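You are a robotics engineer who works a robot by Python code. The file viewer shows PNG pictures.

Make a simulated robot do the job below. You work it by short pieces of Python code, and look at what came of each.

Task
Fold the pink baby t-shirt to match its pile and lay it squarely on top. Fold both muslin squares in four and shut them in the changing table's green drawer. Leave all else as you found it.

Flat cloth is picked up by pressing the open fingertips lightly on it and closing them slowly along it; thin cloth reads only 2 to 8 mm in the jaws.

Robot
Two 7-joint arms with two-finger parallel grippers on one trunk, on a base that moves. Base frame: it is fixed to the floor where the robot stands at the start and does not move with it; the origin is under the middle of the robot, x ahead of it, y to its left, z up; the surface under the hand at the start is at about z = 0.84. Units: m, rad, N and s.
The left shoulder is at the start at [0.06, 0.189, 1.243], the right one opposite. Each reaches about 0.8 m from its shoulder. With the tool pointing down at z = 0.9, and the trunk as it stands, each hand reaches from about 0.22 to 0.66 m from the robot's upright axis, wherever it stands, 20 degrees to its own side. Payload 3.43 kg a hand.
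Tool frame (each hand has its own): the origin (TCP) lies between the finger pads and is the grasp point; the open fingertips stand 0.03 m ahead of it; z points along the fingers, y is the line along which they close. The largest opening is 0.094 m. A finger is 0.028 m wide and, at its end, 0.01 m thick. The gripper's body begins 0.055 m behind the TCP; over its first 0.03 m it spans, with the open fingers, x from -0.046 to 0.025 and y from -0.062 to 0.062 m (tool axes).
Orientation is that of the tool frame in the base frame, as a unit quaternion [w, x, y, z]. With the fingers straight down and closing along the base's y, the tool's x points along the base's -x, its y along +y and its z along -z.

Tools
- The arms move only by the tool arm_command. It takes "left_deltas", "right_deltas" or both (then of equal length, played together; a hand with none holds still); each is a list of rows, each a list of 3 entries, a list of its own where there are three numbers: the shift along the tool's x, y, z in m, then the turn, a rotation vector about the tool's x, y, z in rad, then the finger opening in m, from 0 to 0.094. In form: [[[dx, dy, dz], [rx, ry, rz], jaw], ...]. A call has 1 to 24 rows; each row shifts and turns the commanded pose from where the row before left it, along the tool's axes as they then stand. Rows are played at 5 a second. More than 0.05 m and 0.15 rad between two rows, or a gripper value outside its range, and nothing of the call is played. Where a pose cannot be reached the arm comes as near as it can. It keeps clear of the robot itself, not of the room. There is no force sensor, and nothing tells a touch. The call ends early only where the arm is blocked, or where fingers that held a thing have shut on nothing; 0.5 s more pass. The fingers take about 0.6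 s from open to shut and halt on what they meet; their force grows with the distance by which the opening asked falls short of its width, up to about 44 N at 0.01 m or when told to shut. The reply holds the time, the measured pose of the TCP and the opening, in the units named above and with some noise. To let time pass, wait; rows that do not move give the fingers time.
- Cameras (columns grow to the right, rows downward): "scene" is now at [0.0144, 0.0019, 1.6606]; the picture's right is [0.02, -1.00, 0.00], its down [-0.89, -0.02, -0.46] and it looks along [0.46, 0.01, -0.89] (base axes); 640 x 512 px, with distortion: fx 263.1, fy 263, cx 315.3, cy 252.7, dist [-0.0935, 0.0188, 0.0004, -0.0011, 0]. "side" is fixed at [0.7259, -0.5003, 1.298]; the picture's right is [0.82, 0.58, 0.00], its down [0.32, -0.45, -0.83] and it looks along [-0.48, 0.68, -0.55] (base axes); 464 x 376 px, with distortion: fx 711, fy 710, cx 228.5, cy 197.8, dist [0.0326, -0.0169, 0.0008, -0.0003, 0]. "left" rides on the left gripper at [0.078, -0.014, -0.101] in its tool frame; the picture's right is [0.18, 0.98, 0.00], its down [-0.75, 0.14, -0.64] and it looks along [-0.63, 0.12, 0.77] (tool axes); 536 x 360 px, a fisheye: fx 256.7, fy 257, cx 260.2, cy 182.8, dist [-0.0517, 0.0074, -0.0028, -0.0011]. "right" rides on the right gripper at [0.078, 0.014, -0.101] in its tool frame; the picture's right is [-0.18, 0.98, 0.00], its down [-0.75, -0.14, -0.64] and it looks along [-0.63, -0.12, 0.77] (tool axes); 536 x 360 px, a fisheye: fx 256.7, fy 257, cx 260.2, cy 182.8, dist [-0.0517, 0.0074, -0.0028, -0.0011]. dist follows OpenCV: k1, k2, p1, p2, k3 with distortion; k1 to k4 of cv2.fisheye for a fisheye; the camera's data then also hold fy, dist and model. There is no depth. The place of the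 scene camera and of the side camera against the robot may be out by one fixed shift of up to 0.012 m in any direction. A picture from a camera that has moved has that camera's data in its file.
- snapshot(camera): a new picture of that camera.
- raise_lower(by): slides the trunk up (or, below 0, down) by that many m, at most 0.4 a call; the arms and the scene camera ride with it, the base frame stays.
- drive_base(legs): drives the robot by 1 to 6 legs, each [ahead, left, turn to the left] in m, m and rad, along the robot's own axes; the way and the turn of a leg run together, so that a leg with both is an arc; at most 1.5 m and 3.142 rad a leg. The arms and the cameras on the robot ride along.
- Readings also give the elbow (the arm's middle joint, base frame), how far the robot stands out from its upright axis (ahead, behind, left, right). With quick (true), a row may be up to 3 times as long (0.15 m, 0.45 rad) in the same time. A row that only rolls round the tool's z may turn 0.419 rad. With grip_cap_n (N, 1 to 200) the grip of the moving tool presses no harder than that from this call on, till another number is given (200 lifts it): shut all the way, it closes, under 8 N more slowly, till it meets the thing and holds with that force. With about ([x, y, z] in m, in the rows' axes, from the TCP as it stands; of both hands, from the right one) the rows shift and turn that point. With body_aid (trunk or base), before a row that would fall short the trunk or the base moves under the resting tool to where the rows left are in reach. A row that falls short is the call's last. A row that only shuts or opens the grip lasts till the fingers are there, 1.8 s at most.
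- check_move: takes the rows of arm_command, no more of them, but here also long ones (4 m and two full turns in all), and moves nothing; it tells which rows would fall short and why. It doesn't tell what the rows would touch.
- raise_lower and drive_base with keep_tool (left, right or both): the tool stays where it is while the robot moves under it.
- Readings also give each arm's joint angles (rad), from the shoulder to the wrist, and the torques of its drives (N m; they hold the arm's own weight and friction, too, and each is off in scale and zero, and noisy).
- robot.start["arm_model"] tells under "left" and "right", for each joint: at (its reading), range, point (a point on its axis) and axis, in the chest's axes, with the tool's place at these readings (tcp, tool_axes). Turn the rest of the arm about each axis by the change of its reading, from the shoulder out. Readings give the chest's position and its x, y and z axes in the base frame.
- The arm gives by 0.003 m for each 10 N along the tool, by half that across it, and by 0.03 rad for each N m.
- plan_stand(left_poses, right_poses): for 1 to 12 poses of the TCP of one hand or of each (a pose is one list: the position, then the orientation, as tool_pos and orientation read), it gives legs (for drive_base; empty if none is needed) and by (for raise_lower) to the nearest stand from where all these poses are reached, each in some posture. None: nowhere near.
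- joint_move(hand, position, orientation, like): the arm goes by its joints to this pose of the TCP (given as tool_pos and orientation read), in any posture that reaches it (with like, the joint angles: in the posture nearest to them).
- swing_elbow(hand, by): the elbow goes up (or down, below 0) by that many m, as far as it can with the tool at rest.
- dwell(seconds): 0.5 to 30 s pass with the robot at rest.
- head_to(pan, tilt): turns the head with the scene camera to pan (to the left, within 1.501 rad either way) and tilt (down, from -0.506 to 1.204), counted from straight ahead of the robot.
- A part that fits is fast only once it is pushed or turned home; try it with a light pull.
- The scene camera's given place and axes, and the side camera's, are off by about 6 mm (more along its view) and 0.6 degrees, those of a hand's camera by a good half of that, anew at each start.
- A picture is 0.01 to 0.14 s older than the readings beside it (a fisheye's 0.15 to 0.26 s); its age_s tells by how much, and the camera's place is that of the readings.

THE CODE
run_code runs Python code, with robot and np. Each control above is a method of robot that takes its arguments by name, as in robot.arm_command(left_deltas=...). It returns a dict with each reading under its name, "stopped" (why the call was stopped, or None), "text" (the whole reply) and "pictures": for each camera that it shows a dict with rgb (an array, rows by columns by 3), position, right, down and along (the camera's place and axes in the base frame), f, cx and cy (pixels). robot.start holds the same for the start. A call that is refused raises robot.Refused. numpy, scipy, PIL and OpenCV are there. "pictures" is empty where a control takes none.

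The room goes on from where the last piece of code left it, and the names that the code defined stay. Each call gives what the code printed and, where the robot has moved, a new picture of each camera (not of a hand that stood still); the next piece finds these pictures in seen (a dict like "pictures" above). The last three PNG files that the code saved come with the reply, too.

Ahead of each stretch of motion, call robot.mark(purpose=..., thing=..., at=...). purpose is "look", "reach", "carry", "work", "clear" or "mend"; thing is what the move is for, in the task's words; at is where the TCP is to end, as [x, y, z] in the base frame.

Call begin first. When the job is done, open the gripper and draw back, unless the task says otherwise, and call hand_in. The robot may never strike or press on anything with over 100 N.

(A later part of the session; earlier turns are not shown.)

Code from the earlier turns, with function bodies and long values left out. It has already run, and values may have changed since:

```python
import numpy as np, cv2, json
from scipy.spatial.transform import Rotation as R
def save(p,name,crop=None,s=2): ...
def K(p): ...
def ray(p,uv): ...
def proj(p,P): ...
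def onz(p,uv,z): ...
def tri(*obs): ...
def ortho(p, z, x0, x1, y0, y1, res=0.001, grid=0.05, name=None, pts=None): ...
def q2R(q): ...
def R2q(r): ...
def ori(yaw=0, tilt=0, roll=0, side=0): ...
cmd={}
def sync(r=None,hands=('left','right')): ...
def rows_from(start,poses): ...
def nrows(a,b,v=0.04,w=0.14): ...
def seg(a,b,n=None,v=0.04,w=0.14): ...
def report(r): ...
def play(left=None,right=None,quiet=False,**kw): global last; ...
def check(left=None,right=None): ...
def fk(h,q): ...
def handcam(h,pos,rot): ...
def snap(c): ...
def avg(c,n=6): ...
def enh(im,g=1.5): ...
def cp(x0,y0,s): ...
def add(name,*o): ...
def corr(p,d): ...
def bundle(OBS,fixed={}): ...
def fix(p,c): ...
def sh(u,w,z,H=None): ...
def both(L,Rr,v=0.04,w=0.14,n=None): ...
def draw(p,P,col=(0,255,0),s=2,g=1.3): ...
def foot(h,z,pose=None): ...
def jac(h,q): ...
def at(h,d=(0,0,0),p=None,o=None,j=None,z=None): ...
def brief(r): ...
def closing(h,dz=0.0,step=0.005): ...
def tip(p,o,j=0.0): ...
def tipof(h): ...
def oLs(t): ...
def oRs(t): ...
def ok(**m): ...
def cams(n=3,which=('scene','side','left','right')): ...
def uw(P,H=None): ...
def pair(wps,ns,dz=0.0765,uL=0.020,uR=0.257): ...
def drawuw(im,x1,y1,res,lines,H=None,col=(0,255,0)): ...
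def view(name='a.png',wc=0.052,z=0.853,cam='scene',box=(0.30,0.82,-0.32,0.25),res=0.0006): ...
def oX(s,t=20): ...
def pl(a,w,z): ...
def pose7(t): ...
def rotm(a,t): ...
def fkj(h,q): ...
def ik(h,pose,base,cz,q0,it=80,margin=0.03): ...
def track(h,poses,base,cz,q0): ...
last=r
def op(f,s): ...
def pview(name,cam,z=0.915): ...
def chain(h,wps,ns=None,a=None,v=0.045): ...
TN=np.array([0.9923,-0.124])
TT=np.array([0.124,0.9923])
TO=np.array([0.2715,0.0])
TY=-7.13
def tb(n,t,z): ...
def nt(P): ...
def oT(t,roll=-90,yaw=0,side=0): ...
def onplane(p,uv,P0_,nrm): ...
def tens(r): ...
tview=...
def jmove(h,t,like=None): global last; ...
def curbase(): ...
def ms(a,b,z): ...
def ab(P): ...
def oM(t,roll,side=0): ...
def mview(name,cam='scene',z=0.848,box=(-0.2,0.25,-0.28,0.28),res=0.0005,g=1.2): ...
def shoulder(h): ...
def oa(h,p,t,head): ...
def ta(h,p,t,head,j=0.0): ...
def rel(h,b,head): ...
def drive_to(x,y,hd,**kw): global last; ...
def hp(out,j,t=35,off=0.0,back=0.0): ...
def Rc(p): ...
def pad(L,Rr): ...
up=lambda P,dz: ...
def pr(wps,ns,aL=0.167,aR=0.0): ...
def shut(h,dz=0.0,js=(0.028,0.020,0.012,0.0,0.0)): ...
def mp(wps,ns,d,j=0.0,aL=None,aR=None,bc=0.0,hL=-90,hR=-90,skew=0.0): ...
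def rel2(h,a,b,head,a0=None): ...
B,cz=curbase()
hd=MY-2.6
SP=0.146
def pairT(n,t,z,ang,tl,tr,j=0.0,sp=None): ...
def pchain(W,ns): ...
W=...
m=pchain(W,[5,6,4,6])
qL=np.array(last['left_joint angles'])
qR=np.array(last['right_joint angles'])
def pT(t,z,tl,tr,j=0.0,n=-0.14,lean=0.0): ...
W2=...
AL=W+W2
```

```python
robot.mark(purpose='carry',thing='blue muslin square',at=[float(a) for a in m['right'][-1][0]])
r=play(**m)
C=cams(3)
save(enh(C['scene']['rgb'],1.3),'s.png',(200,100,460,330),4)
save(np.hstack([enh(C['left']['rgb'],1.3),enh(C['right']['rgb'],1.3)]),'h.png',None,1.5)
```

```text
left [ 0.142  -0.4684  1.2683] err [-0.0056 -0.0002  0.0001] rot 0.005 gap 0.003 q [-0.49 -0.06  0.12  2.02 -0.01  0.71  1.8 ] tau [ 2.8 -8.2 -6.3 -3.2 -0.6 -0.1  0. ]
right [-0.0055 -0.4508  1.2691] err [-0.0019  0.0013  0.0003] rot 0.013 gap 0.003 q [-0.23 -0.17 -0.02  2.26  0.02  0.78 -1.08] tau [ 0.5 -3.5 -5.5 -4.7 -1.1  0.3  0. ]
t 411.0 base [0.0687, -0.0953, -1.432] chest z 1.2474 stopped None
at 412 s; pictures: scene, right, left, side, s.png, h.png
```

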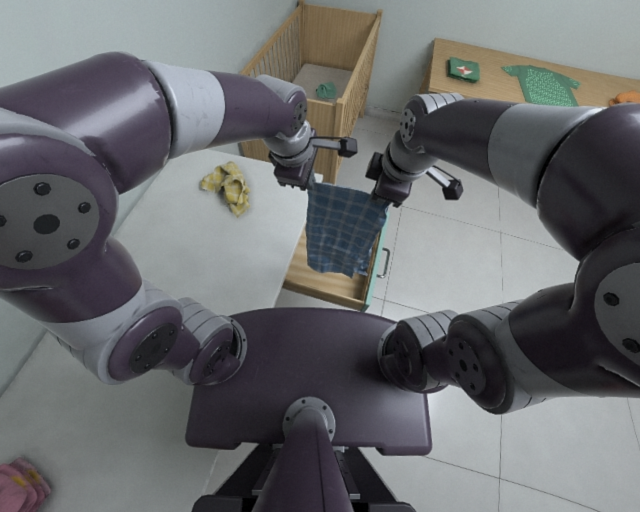

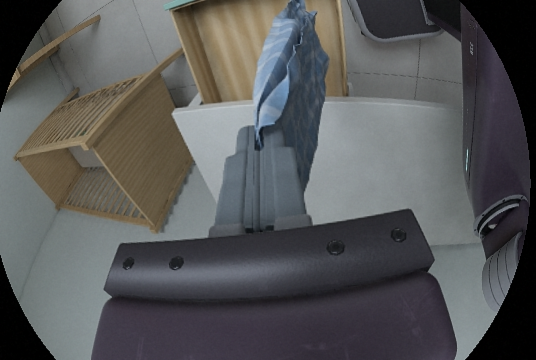

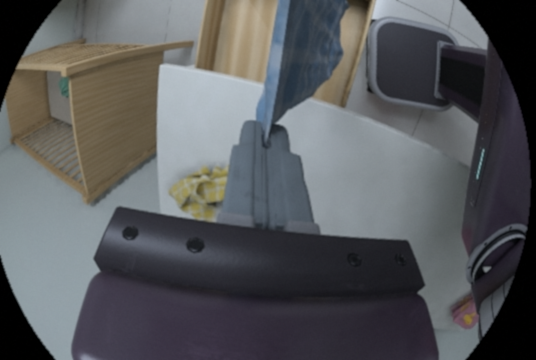

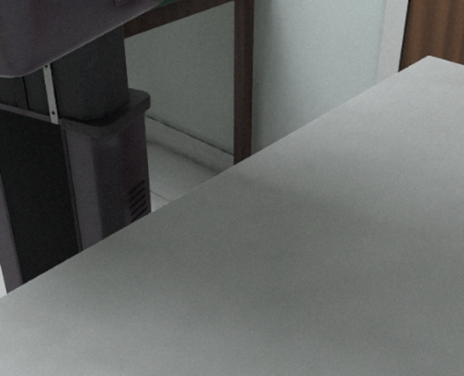

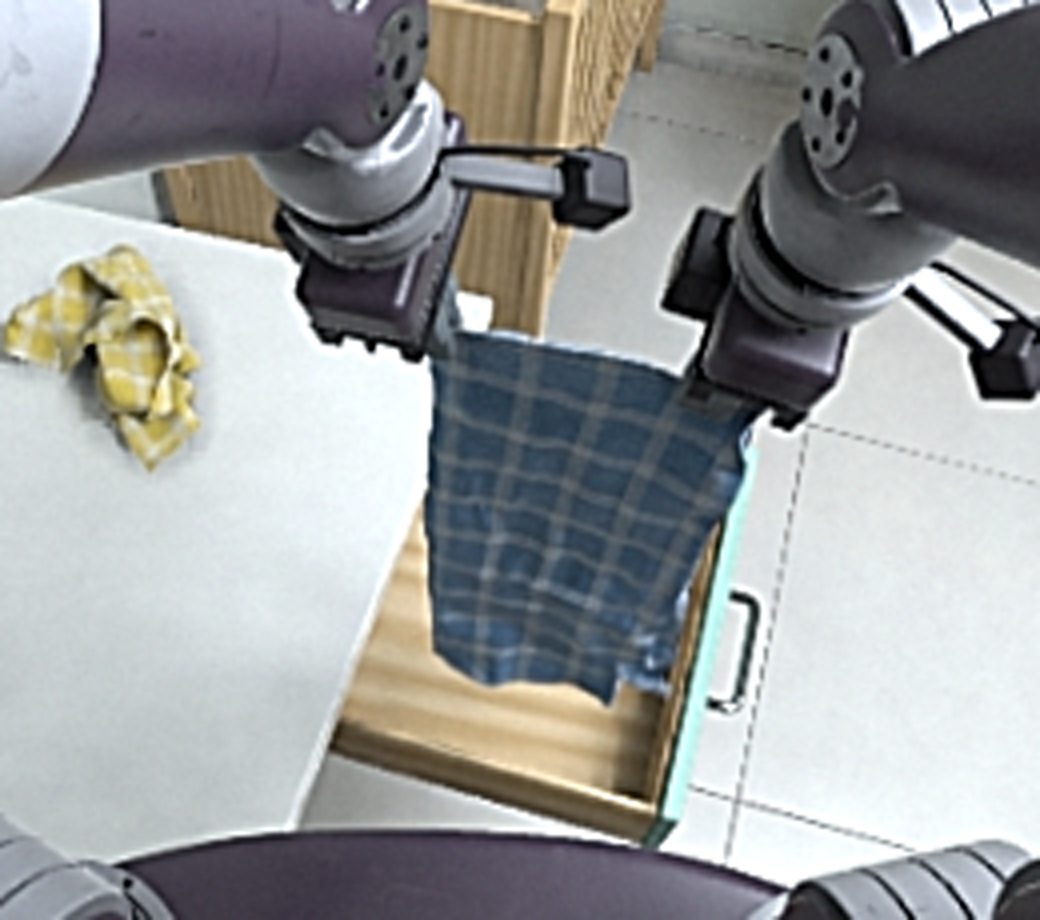

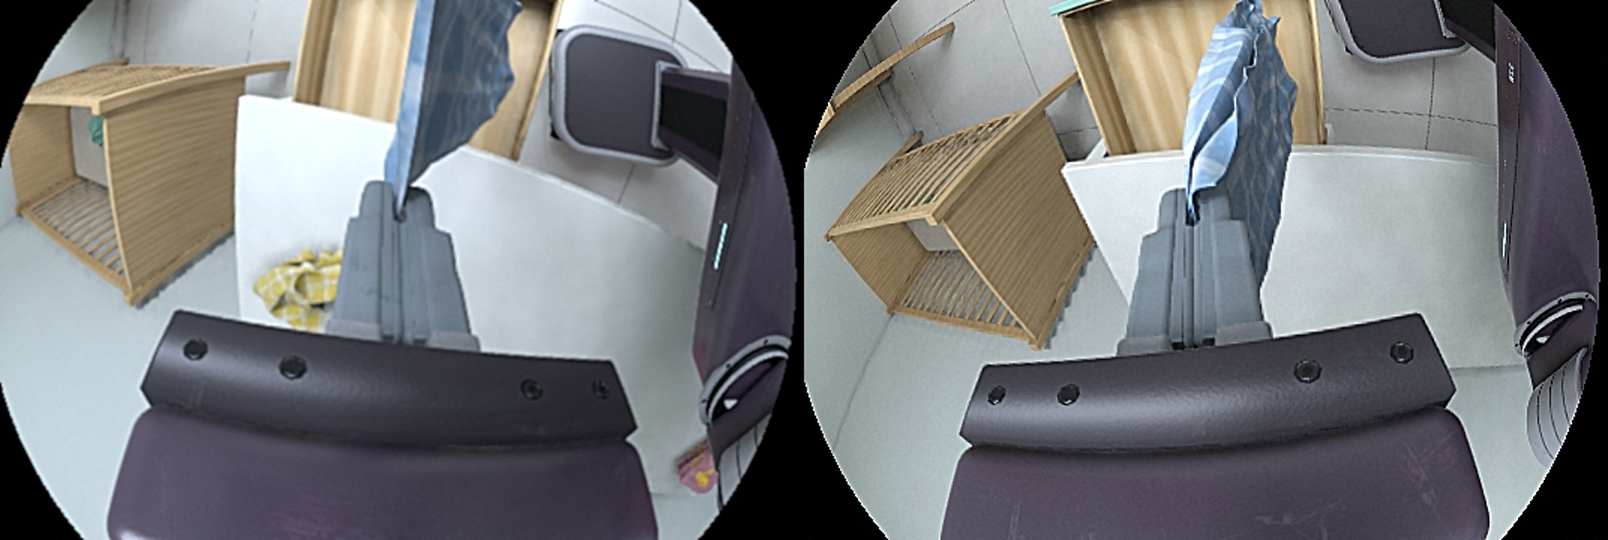

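```python
f_=cp(200,100,4)
save(enh(C['right']['rgb'],1.4),'r.png',(150,0,380,160),5)
save(enh(C['left']['rgb'],1.4),'l.png',(170,0,400,160),5)
for z in (0.85,0.865,0.88): print(z,nt(onz(C['scene'],[f_(437,652),f_(490,687),f_(560,680),f_(610,702),f_(668,692)],z)).round(3).tolist())
print('near rim',nt(onz(C['scene'],[f_(338,720),f_(655,808)],0.80)).round(3).tolist(),'front top in',nt(onz(C['scene'],[f_(662,815),f_(728,500)],0.815)).round(3).tolist(),'edge',nt(onz(C['scene'],[f_(288,828),f_(420,500)],0.8445)).round(3).tolist())
```

```text
0.85 [[-0.067, -0.48, 0.85], [-0.119, -0.463, 0.85], [-0.173, -0.486, 0.85], [-0.218, -0.479, 0.85], [-0.263, -0.502, 0.85]]
0.865 [[-0.069, -0.474, 0.865], [-0.12, -0.456, 0.865], [-0.174, -0.479, 0.865], [-0.218, -0.472, 0.865], [-0.262, -0.495, 0.865]]
0.88 [[-0.071, -0.467, 0.88], [-0.121, -0.45, 0.88], [-0.174, -0.473, 0.88], [-0.217, -0.466, 0.88], [-0.26, -0.488, 0.88]]
near rim [[0.003, -0.414, 0.8], [-0.279, -0.418, 0.8]] front top in [[-0.285, -0.408, 0.815], [-0.282, -0.732, 0.815]] edge [[0.001, -0.302, 0.844], [-0.005, -0.625, 0.844]]
at 412 s; pictures: r.png, l.png
```

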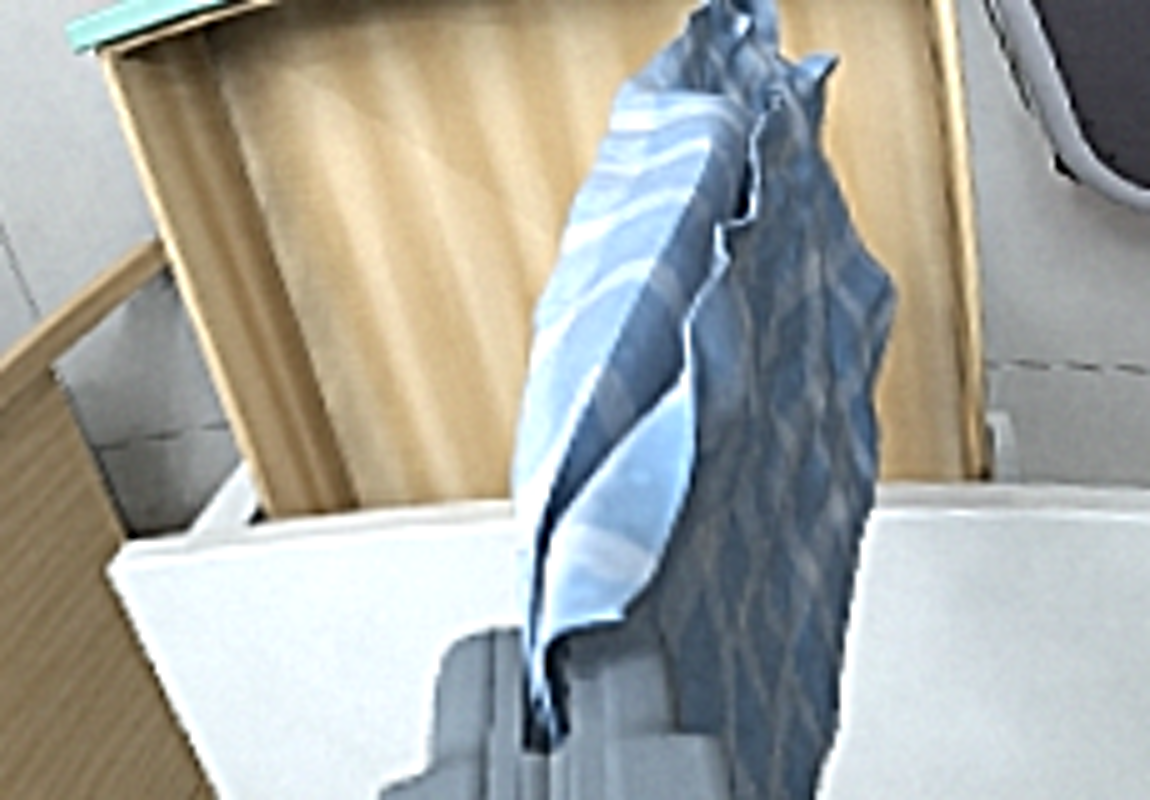

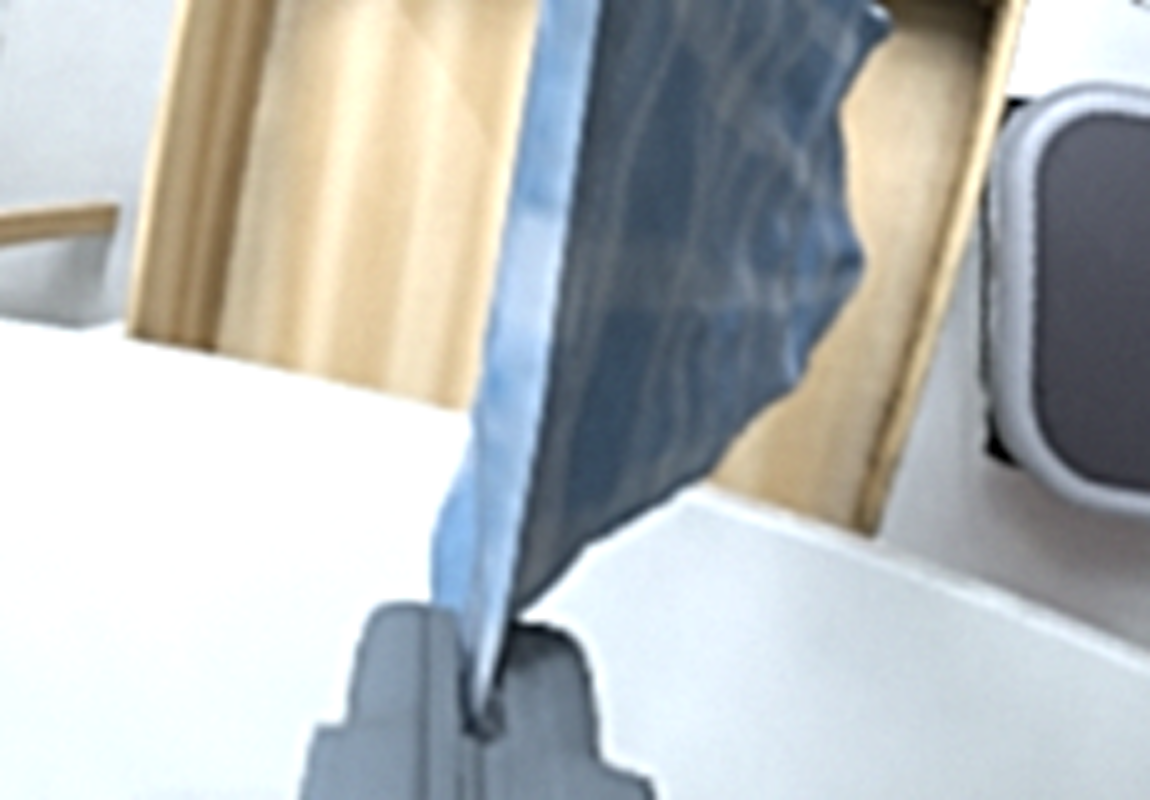

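```python
g_=cp(150,0,5); h_=cp(170,0,5)
for o in ([(C['scene'],f_(490,687)),(C['right'],g_(893,290)),(C['left'],h_(862,265))],[(C['scene'],f_(610,702)),(C['right'],g_(835,58)),(C['left'],h_(888,15))],[(C['scene'],f_(437,652)),(C['left'],h_(715,475))]):
    Y=tri(*o); print(nt(Y[0]),Y[1])
for z in (0.70,0.71,0.72): print(z,'floor/far wall',nt(onz(C['right'],[g_(215,55),g_(358,500)],z)).round(3).tolist(),nt(onz(C['left'],[h_(275,5),h_(218,348)],z)).round(3).tolist())
for z in (0.79,0.80,0.81): print(z,'far rim inner',nt(onz(C['right'],[g_(115,62),g_(272,510)],z)).round(3).tolist(),nt(onz(C['left'],[h_(185,5),h_(140,335)],z)).round(3).tolist(),'near rim inner',nt(onz(C['right'],[g_(940,5),g_(975,470)],z)).round(3).tolist())
print('edge',nt(onz(C['right'],[g_(110,570),g_(500,522),g_(1000,512)],0.8445)).round(3).tolist(),nt(onz(C['left'],[h_(130,337),h_(460,412),h_(870,540)],0.8445)).round(3).tolist())
```

```text
[[-0.1227 -0.4553  0.8752]] [0.0034, 0.0041, 0.0072]
[[-0.2217 -0.4672  0.8863]] [0.006, 0.0045, 0.01]
[[-0.0433 -0.4897  0.8449]] [0.0233, 0.0233]
0.7 floor/far wall [[-0.246, -0.792, 0.7], [0.063, -0.797, 0.7]] [[-0.2, -0.806, 0.7], [0.015, -0.802, 0.7]]
0.71 floor/far wall [[-0.247, -0.787, 0.71], [0.057, -0.792, 0.71]] [[-0.2, -0.8, 0.71], [0.013, -0.797, 0.71]]
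0.72 floor/far wall [[-0.248, -0.782, 0.72], [0.052, -0.786, 0.72]] [[-0.199, -0.795, 0.72], [0.01, -0.792, 0.72]]
0.79 far rim inner [[-0.268, -0.798, 0.79], [0.012, -0.803, 0.79]] [[-0.189, -0.81, 0.79], [-0.005, -0.804, 0.79]] near rim inner [[-0.226, -0.419, 0.79], [0.012, -0.42, 0.79]]
0.8 far rim inner [[-0.269, -0.791, 0.8], [0.006, -0.796, 0.8]] [[-0.189, -0.804, 0.8], [-0.007, -0.798, 0.8]] near rim inner [[-0.227, -0.42, 0.8], [0.007, -0.42, 0.8]]
0.81 far rim inner [[-0.27, -0.785, 0.81], [0.001, -0.79, 0.81]] [[-0.188, -0.798, 0.81], [-0.01, -0.792, 0.81]] near rim inner [[-0.229, -0.42, 0.81], [0.001, -0.421, 0.81]]
edge [[0.005, -0.884, 0.844], [0.002, -0.649, 0.844], [0.004, -0.411, 0.844]] [[-0.016, -0.777, 0.844], [-0.015, -0.608, 0.844], [-0.015, -0.425, 0.844]]
at 412 s; pictures: none, as the robot has not moved
```

```python
SP=0.139
W=[pT(-0.495,1.11,11,10,n=-0.128),pT(-0.515,1.08,11,10,n=-0.128),pT(-0.56,1.05,14,10,n=-0.13),pT(-0.66,0.97,21,14,n=-0.132),pT(-0.775,0.868,27,18,n=-0.134)]
m=pchain(W,[4,2,3,5,6]); print(len(m['left']))
if ok(**m):
    robot.mark(purpose='work',thing='blue muslin square',at=[float(a) for a in m['right'][-1][0]])
    r=play(**m)
    C=cams(3)
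    tview('a.png','scene',z=0.715,box=(0.27-0.33,0.27+0.05,-0.83,-0.38),res=0.0005)
    save(np.hstack([enh(C['left']['rgb'],1.3),enh(C['right']['rgb'],1.3)]),'h.png',None,1.5)
```

```text
20
every row is in reach
left [ 0.1109 -0.7483  0.8944] err [-0.0037 -0.0005 -0.0003] rot 0.006 gap 0.003 q [-0.38  1.45  0.1   0.76 -0.02  0.36  1.71] tau [  3.  -19.  -10.4  -3.6  -0.   -0.4   0. ]
right [-0.0297 -0.7345  0.8958] err [-0.0018  0.0001 -0.0007] rot 0.006 gap 0.003 q [-0.01  1.23  0.15  1.17  0.01  0.27 -1.31] tau [  0.9 -16.4  -9.5  -3.4  -0.4  -0.3   0. ]
t 416.8 base [0.0687, -0.0953, -1.432] chest z 1.2474 stopped None
at 417 s; pictures: scene, right, left, side, a.png, h.png
```

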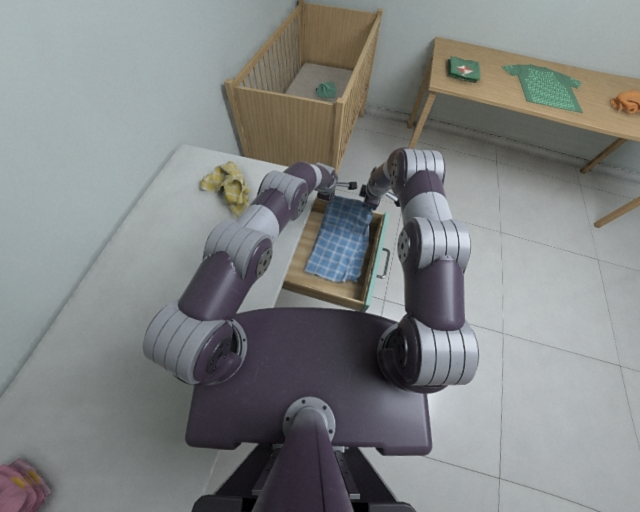

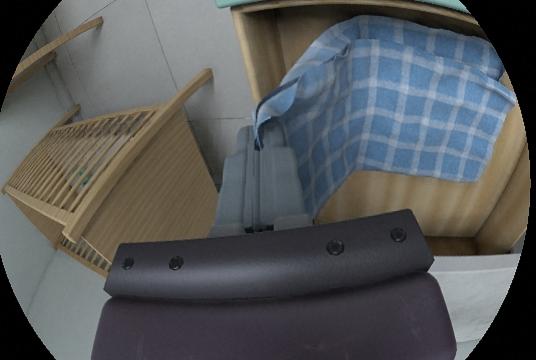

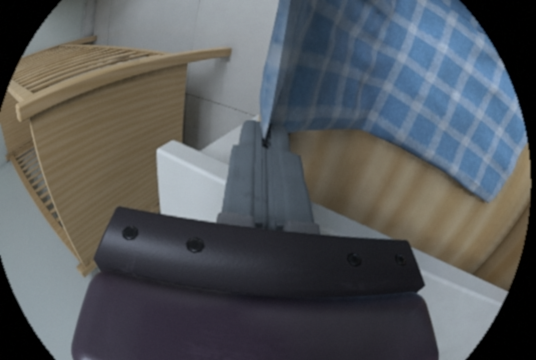

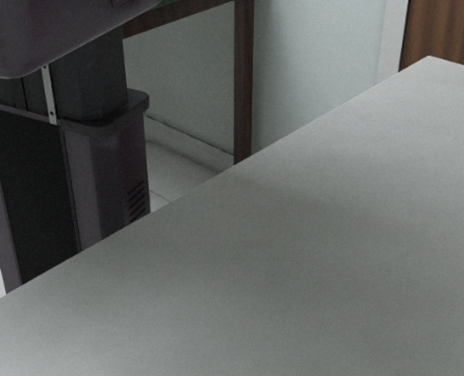

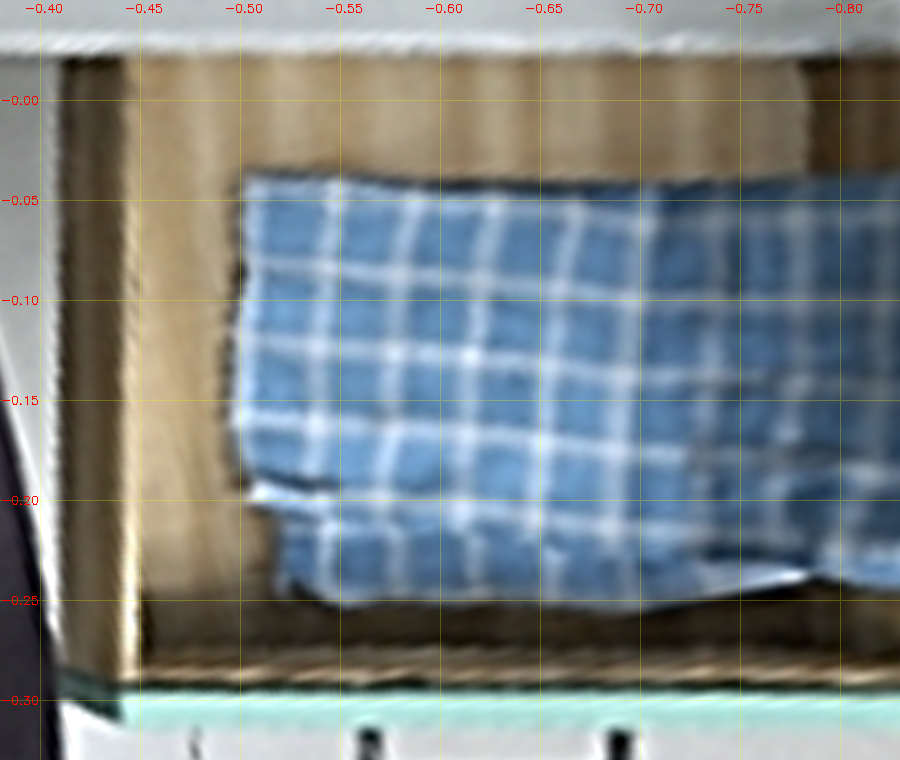

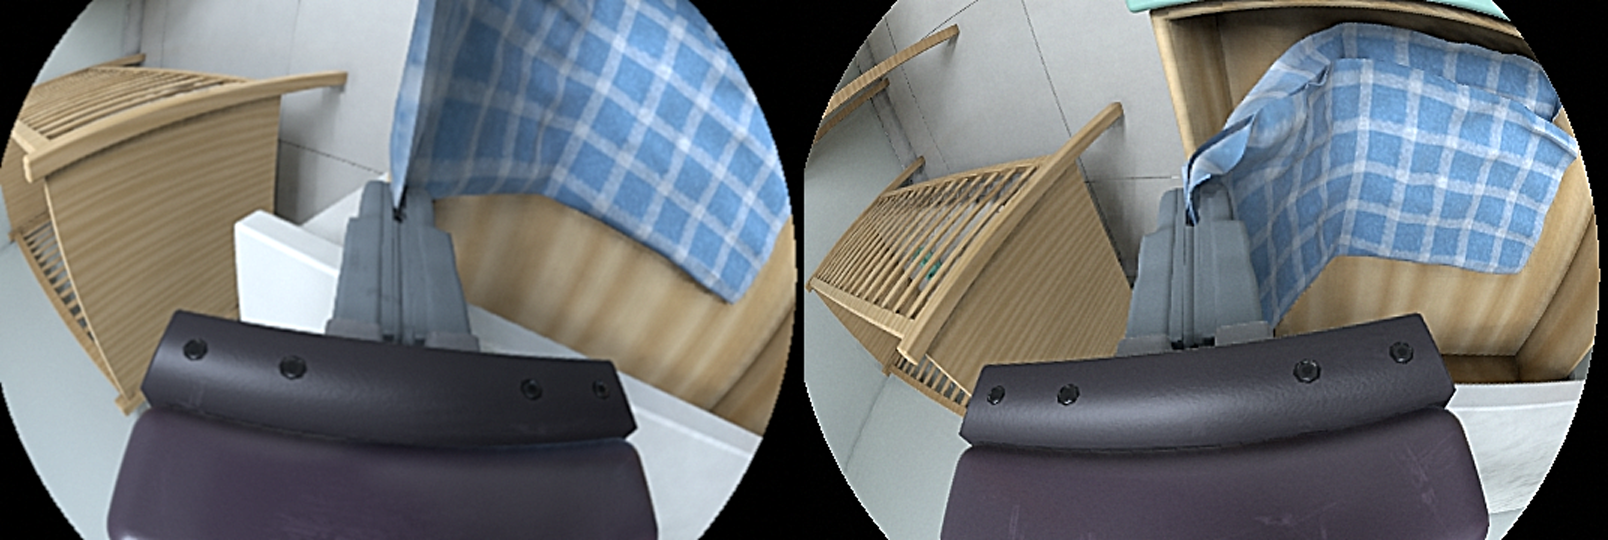

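```python
def oL(ln,lt,ang=0):  # the hand's top leans toward +n and +t by these degrees
    return R.from_rotvec(np.r_[TT,0]*np.radians(ln)-np.r_[TN,0]*np.radians(lt))*ori(TY+ang)
def pD(t,z,l,r_,j=0.0,nL=-0.067,sp=0.136,dt=0.0):
    return tip(tb(nL,t+dt,z),oL(*l),j),tip(tb(nL-sp,t-dt,z),oL(*r_),j)
print(nt(np.r_[TO,0]-oL(10,20).apply([0,0,1])))
for h in ('left','right'): print(h,nt(np.r_[TO,0]-cmd[h][1].apply([0,0,1])))
W=[pD(-0.69,0.85,(3,17),(-7,11)),pD(-0.615,0.815,(2,8),(-8,4)),pD(-0.56,0.77,(2,2),(-9,-1)),pD(-0.534,0.735,(2,0),(-9,-3))]
m=pchain(W,[4,4,4,3]); print(len(m['left']))
qL=np.array(last['left_joint angles']); qR=np.array(last['right_joint angles'])
for (a,e),(b,e2) in list(zip(track('left',m['left'],B,cz,qL),track('right',m['right'],B,cz,qR)))[::2]: print(np.round(a,2),round(e,4),np.round(b,2),round(e2,4))
good=ok(**m)
```

```text
[[0.1701 0.3403 0.9248]]
left [[0.0511 0.4511 0.891 ]]
right [[-0.083   0.2977  0.9511]]
15
[-0.38  1.43  0.11  0.79  0.01  0.38  1.68] 0.0 [-0.01  1.22  0.16  1.2   0.06  0.28 -1.36] 0.0
[-0.39  1.32  0.19  0.94  0.03  0.35  1.67] 0.0 [-0.02  1.14  0.24  1.31  0.22  0.21 -1.5 ] 0.0001
[-0.4   1.26  0.25  1.04  0.04  0.33  1.67] 0.0 [-0.03  1.08  0.33  1.37  0.42  0.18 -1.69] 0.0001
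[-0.41  1.23  0.29  1.11  0.04  0.33  1.67] 0.0 [-0.04  1.04  0.46  1.36  0.59  0.18 -1.85] 0.0001
[-0.41  1.24  0.32  1.15  0.06  0.32  1.67] 0.0 [-0.05  1.01  0.59  1.31  0.73  0.18 -1.98] 0.0
[-0.42  1.27  0.34  1.16  0.08  0.31  1.65] 0.0 [-0.06  1.01  0.71  1.23  0.84  0.19 -2.07] 0.0
[-0.42  1.31  0.36  1.15  0.11  0.3   1.63] 0.0002 [-0.07  1.04  0.8   1.16  0.91  0.2  -2.13] 0.0
[-0.43  1.37  0.37  1.12  0.13  0.28  1.61] 0.0 [-0.08  1.09  0.85  1.08  0.95  0.2  -2.17] 0.0
every row is in reach
at 417 s; pictures: scene, side
```

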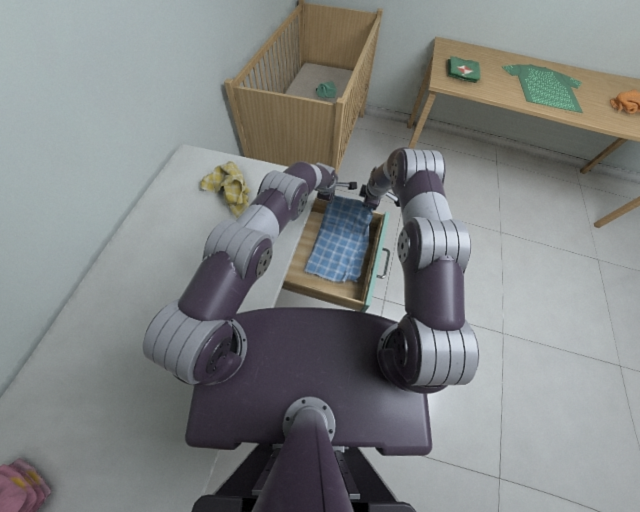

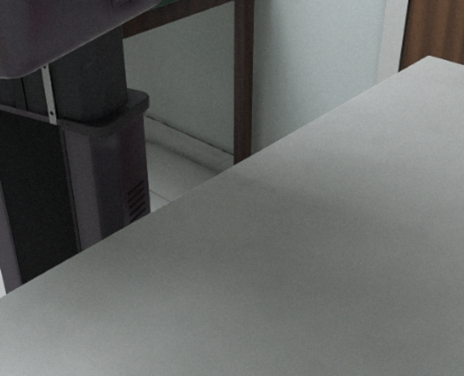

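```python
robot.mark(purpose='work',thing='blue muslin square',at=[float(a) for a in m['right'][-1][0]])
r=play(**m)
C=cams(3)
tview('a.png','scene',z=0.72,box=(0.27-0.33,0.27+0.05,-0.83,-0.38),res=0.0005)
save(np.hstack([enh(C['left']['rgb'],1.3),enh(C['right']['rgb'],1.3)]),'h.png',None,1.5)
```

```text
left [ 0.1378 -0.5229  0.7643] err [-0.002  -0.0012 -0.0007] rot 0.006 gap 0.003 q [-0.43  1.34  0.4   1.14  0.13  0.25  1.62] tau [  1.  -16.2  -7.2  -1.    0.2   0.    0.1]
right [-0.0023 -0.5065  0.7639] err [-0.0013 -0.0008 -0.0007] rot 0.005 gap 0.003 q [-0.09  1.06  0.9   1.06  1.01  0.2  -2.22] tau [ -0.6 -12.2  -6.6  -0.9  -0.2   0.2   0. ]
t 421.1 base [0.0687, -0.0953, -1.432] chest z 1.2475 stopped None
at 421 s; pictures: scene, right, left, side, a.png, h.png
```

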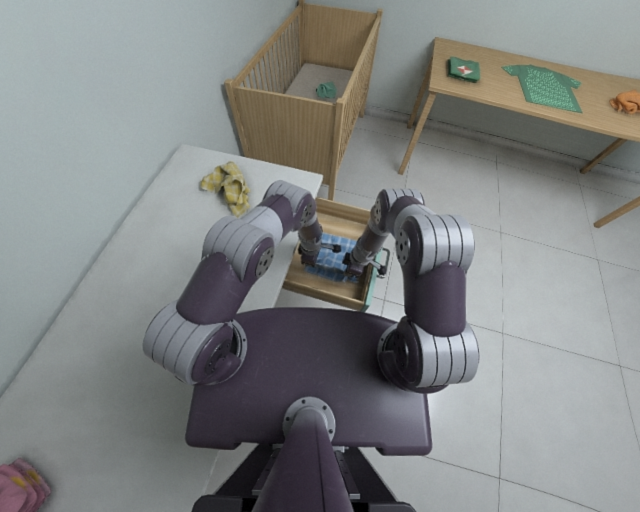

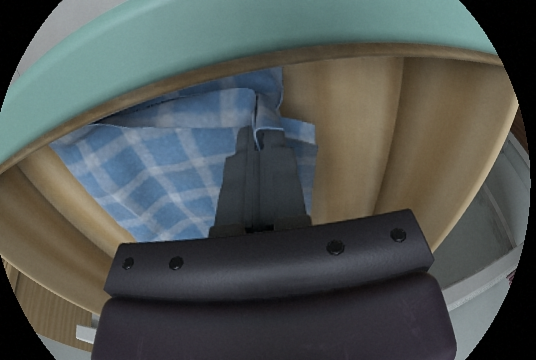

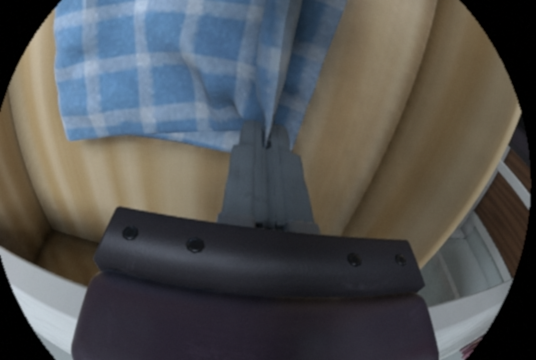

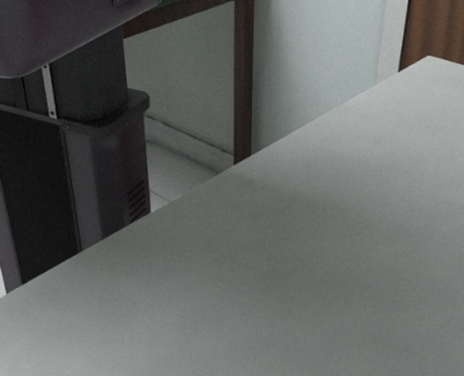

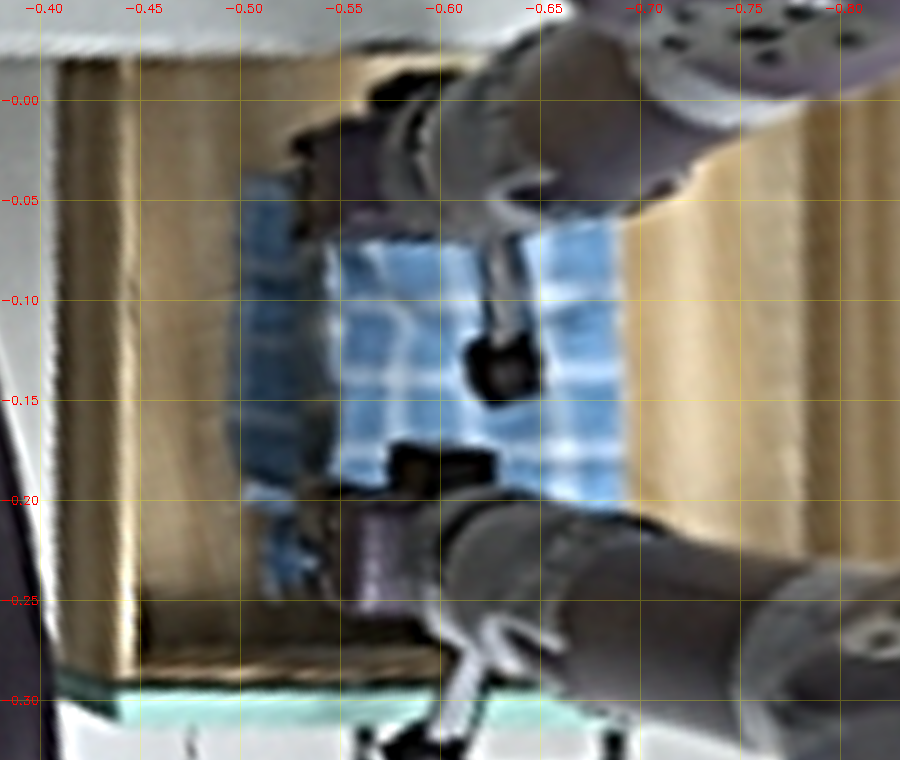

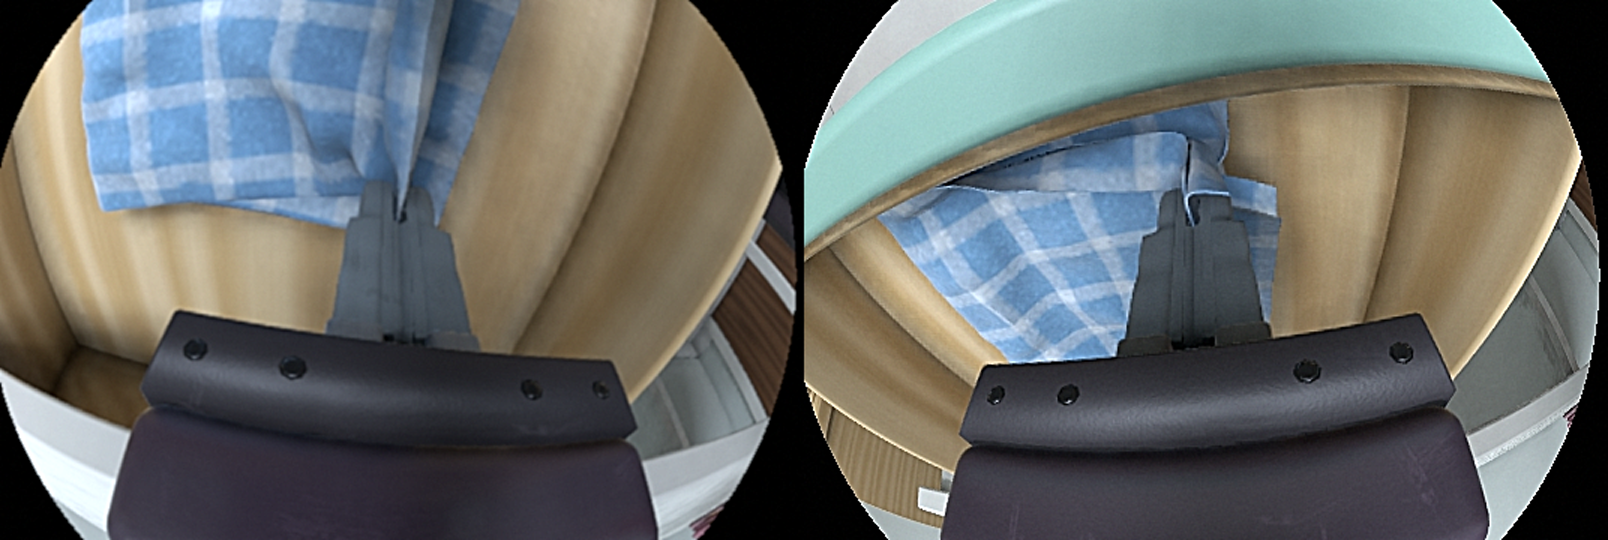

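```python
W=[pD(-0.533,0.728,(2,0),(-9,-3)),pD(-0.531,0.728,(2,0),(-9,-3),0.018),pD(-0.498,0.729,(2,-1),(-9,-3),0.02),pD(-0.494,0.76,(1,-1),(-9,-3),0.02,sp=0.14),pD(-0.52,0.93,(0,0),(-5,0),0.03,nL=-0.06,sp=0.17)]
m=pchain(W,[1,2,4,2,5])
if ok(**m):
    robot.mark(purpose='clear',thing='blue muslin square',at=[float(a) for a in m['right'][-1][0]])
    r=play(**m)
    C=cams(3)
    tview('a.png','right',z=0.72,box=(0.27-0.33,0.27+0.05,-0.83,-0.38),res=0.0005)
    tview('b.png','scene',z=0.72,box=(0.27-0.33,0.27+0.05,-0.83,-0.38),res=0.0005)
    save(np.hstack([enh(C['left']['rgb'],1.3),enh(C['right']['rgb'],1.3)]),'h.png',None,1.5)
```

```text
every row is in reach
left [ 0.1444 -0.5098  0.959 ] err [-0.0031 -0.0012 -0.001 ] rot 0.007 gap 0.0282 q [-0.44  0.72  0.41  1.62 -0.    0.39  1.75] tau [  0.6 -13.9  -8.2  -1.6   0.2   0.1   0.1]
right [-0.0263 -0.4881  0.9588] err [-0.0025 -0.0009 -0.0011] rot 0.006 gap 0.0301 q [-0.08  0.52  0.57  1.91  0.67  0.13 -1.89] tau [ -0.8 -10.4  -7.7  -1.1  -0.2   0.    0.1]
t 424.5 base [0.0687, -0.0953, -1.432] chest z 1.2475 stopped None
at 425 s; pictures: scene, right, left, side, a.png, b.png, h.png
```

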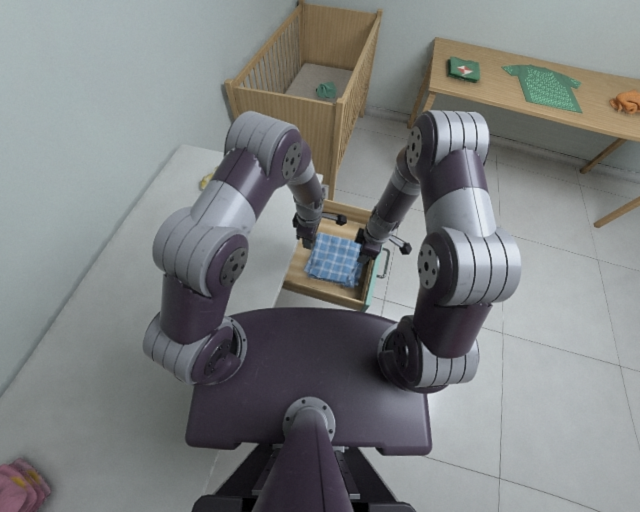

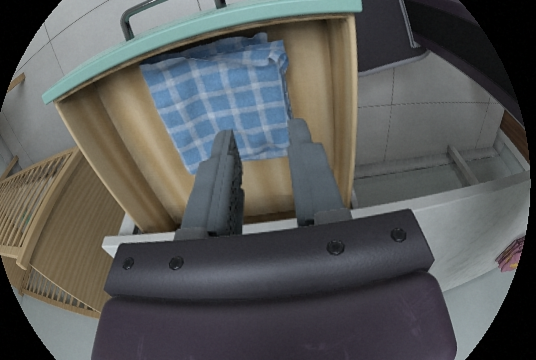

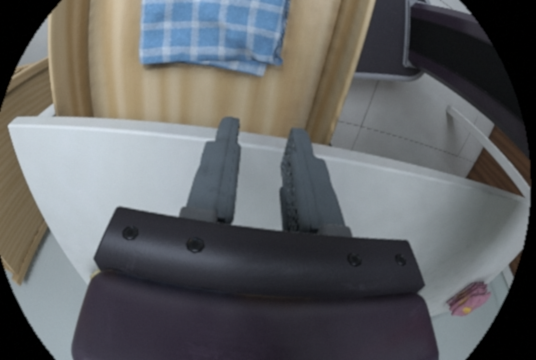

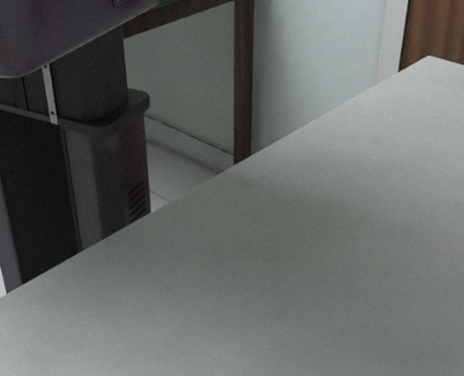

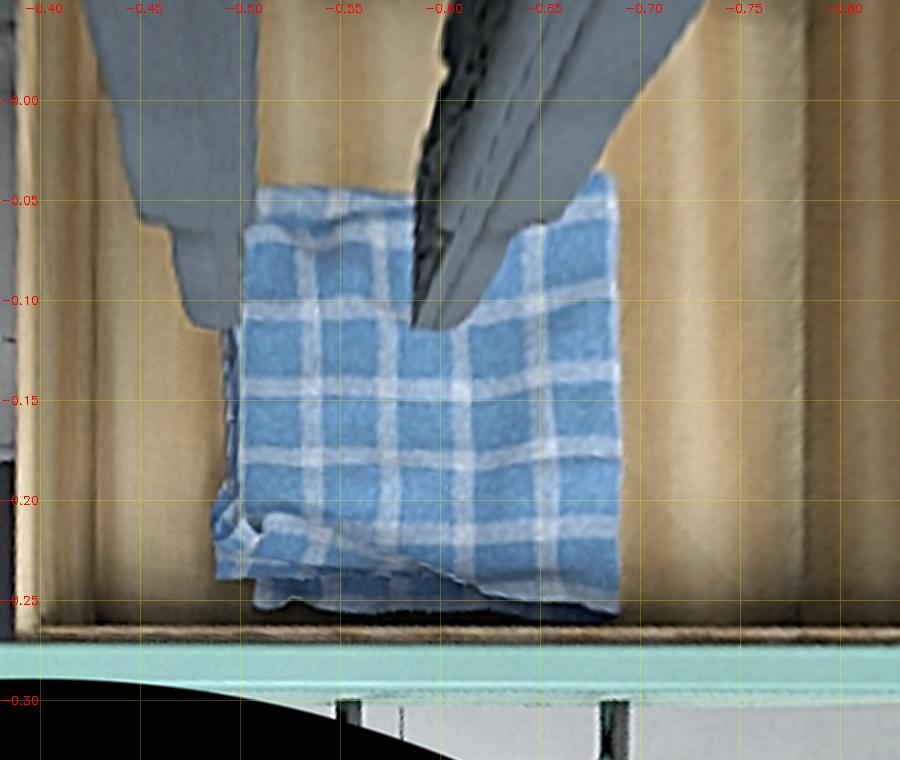

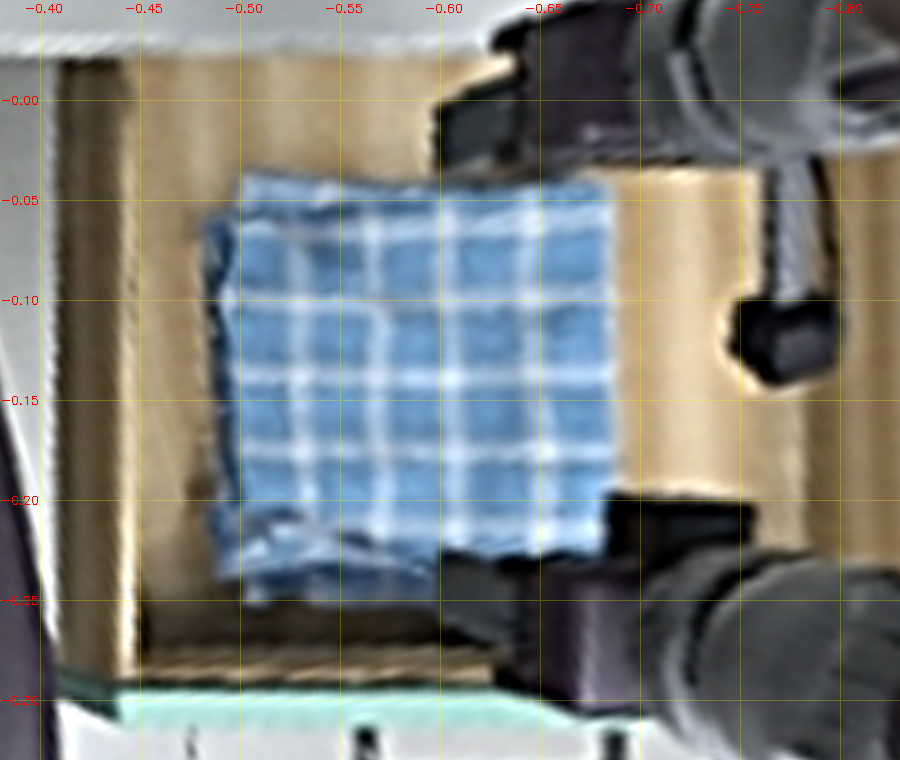

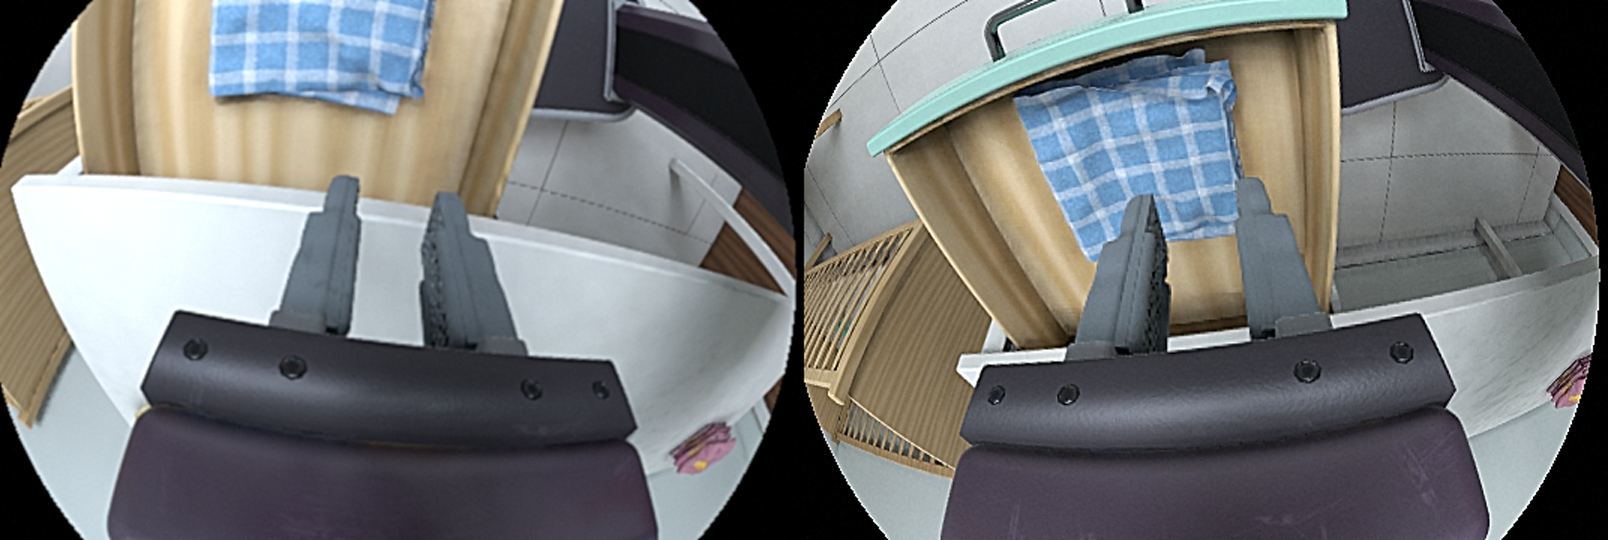

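```python
H=ta('left',np.r_[0.44,-0.60,0.965],6,-31,0.036)
L_=chain('left',[H],[8])
print([np.round(q,2) for q,e in track('left',L_,B,cz,np.array(last['left_joint angles']))][::3])
if ok(left=L_):
    robot.mark(purpose='reach',thing='yellow muslin square',at=[float(a) for a in H[0]])
    r=play(left=L_)
    C=cams(4)
    save(enh(C['left']['rgb'],1.2),'l.png',None,2)
    save(enh(C['scene']['rgb'],1.2),'s.png',(170,130,290,250),7)
```

```text
[array([-0.35,  0.72,  0.4 ,  1.61, -0.02,  0.4 ,  1.62]), array([-0.08,  0.74,  0.36,  1.56, -0.05,  0.43,  1.23]), array([ 0.15,  0.84,  0.28,  1.4 , -0.02,  0.54,  0.81])]
every row is in reach
left [ 0.4365 -0.5975  0.9952] err [-0.0024 -0.0004  0.0004] rot 0.003 gap 0.0372 q [0.22 0.84 0.32 1.3  0.   0.57 0.67] tau [  0.4 -16.4  -9.5  -2.7   0.1  -0.1   0.1]
right [-0.0254 -0.4873  0.9598] err [-0.0016 -0.0001 -0.0001] rot 0.006 gap 0.0301 q [-0.08  0.57  0.51  1.95  0.79  0.12 -2.01] tau [ -0.6 -10.6  -7.6  -1.3  -0.2   0.1   0.1]
t 426.9 base [0.0687, -0.0953, -1.432] chest z 1.2516 stopped None
at 427 s; pictures: scene, left, side, l.png, s.png
```

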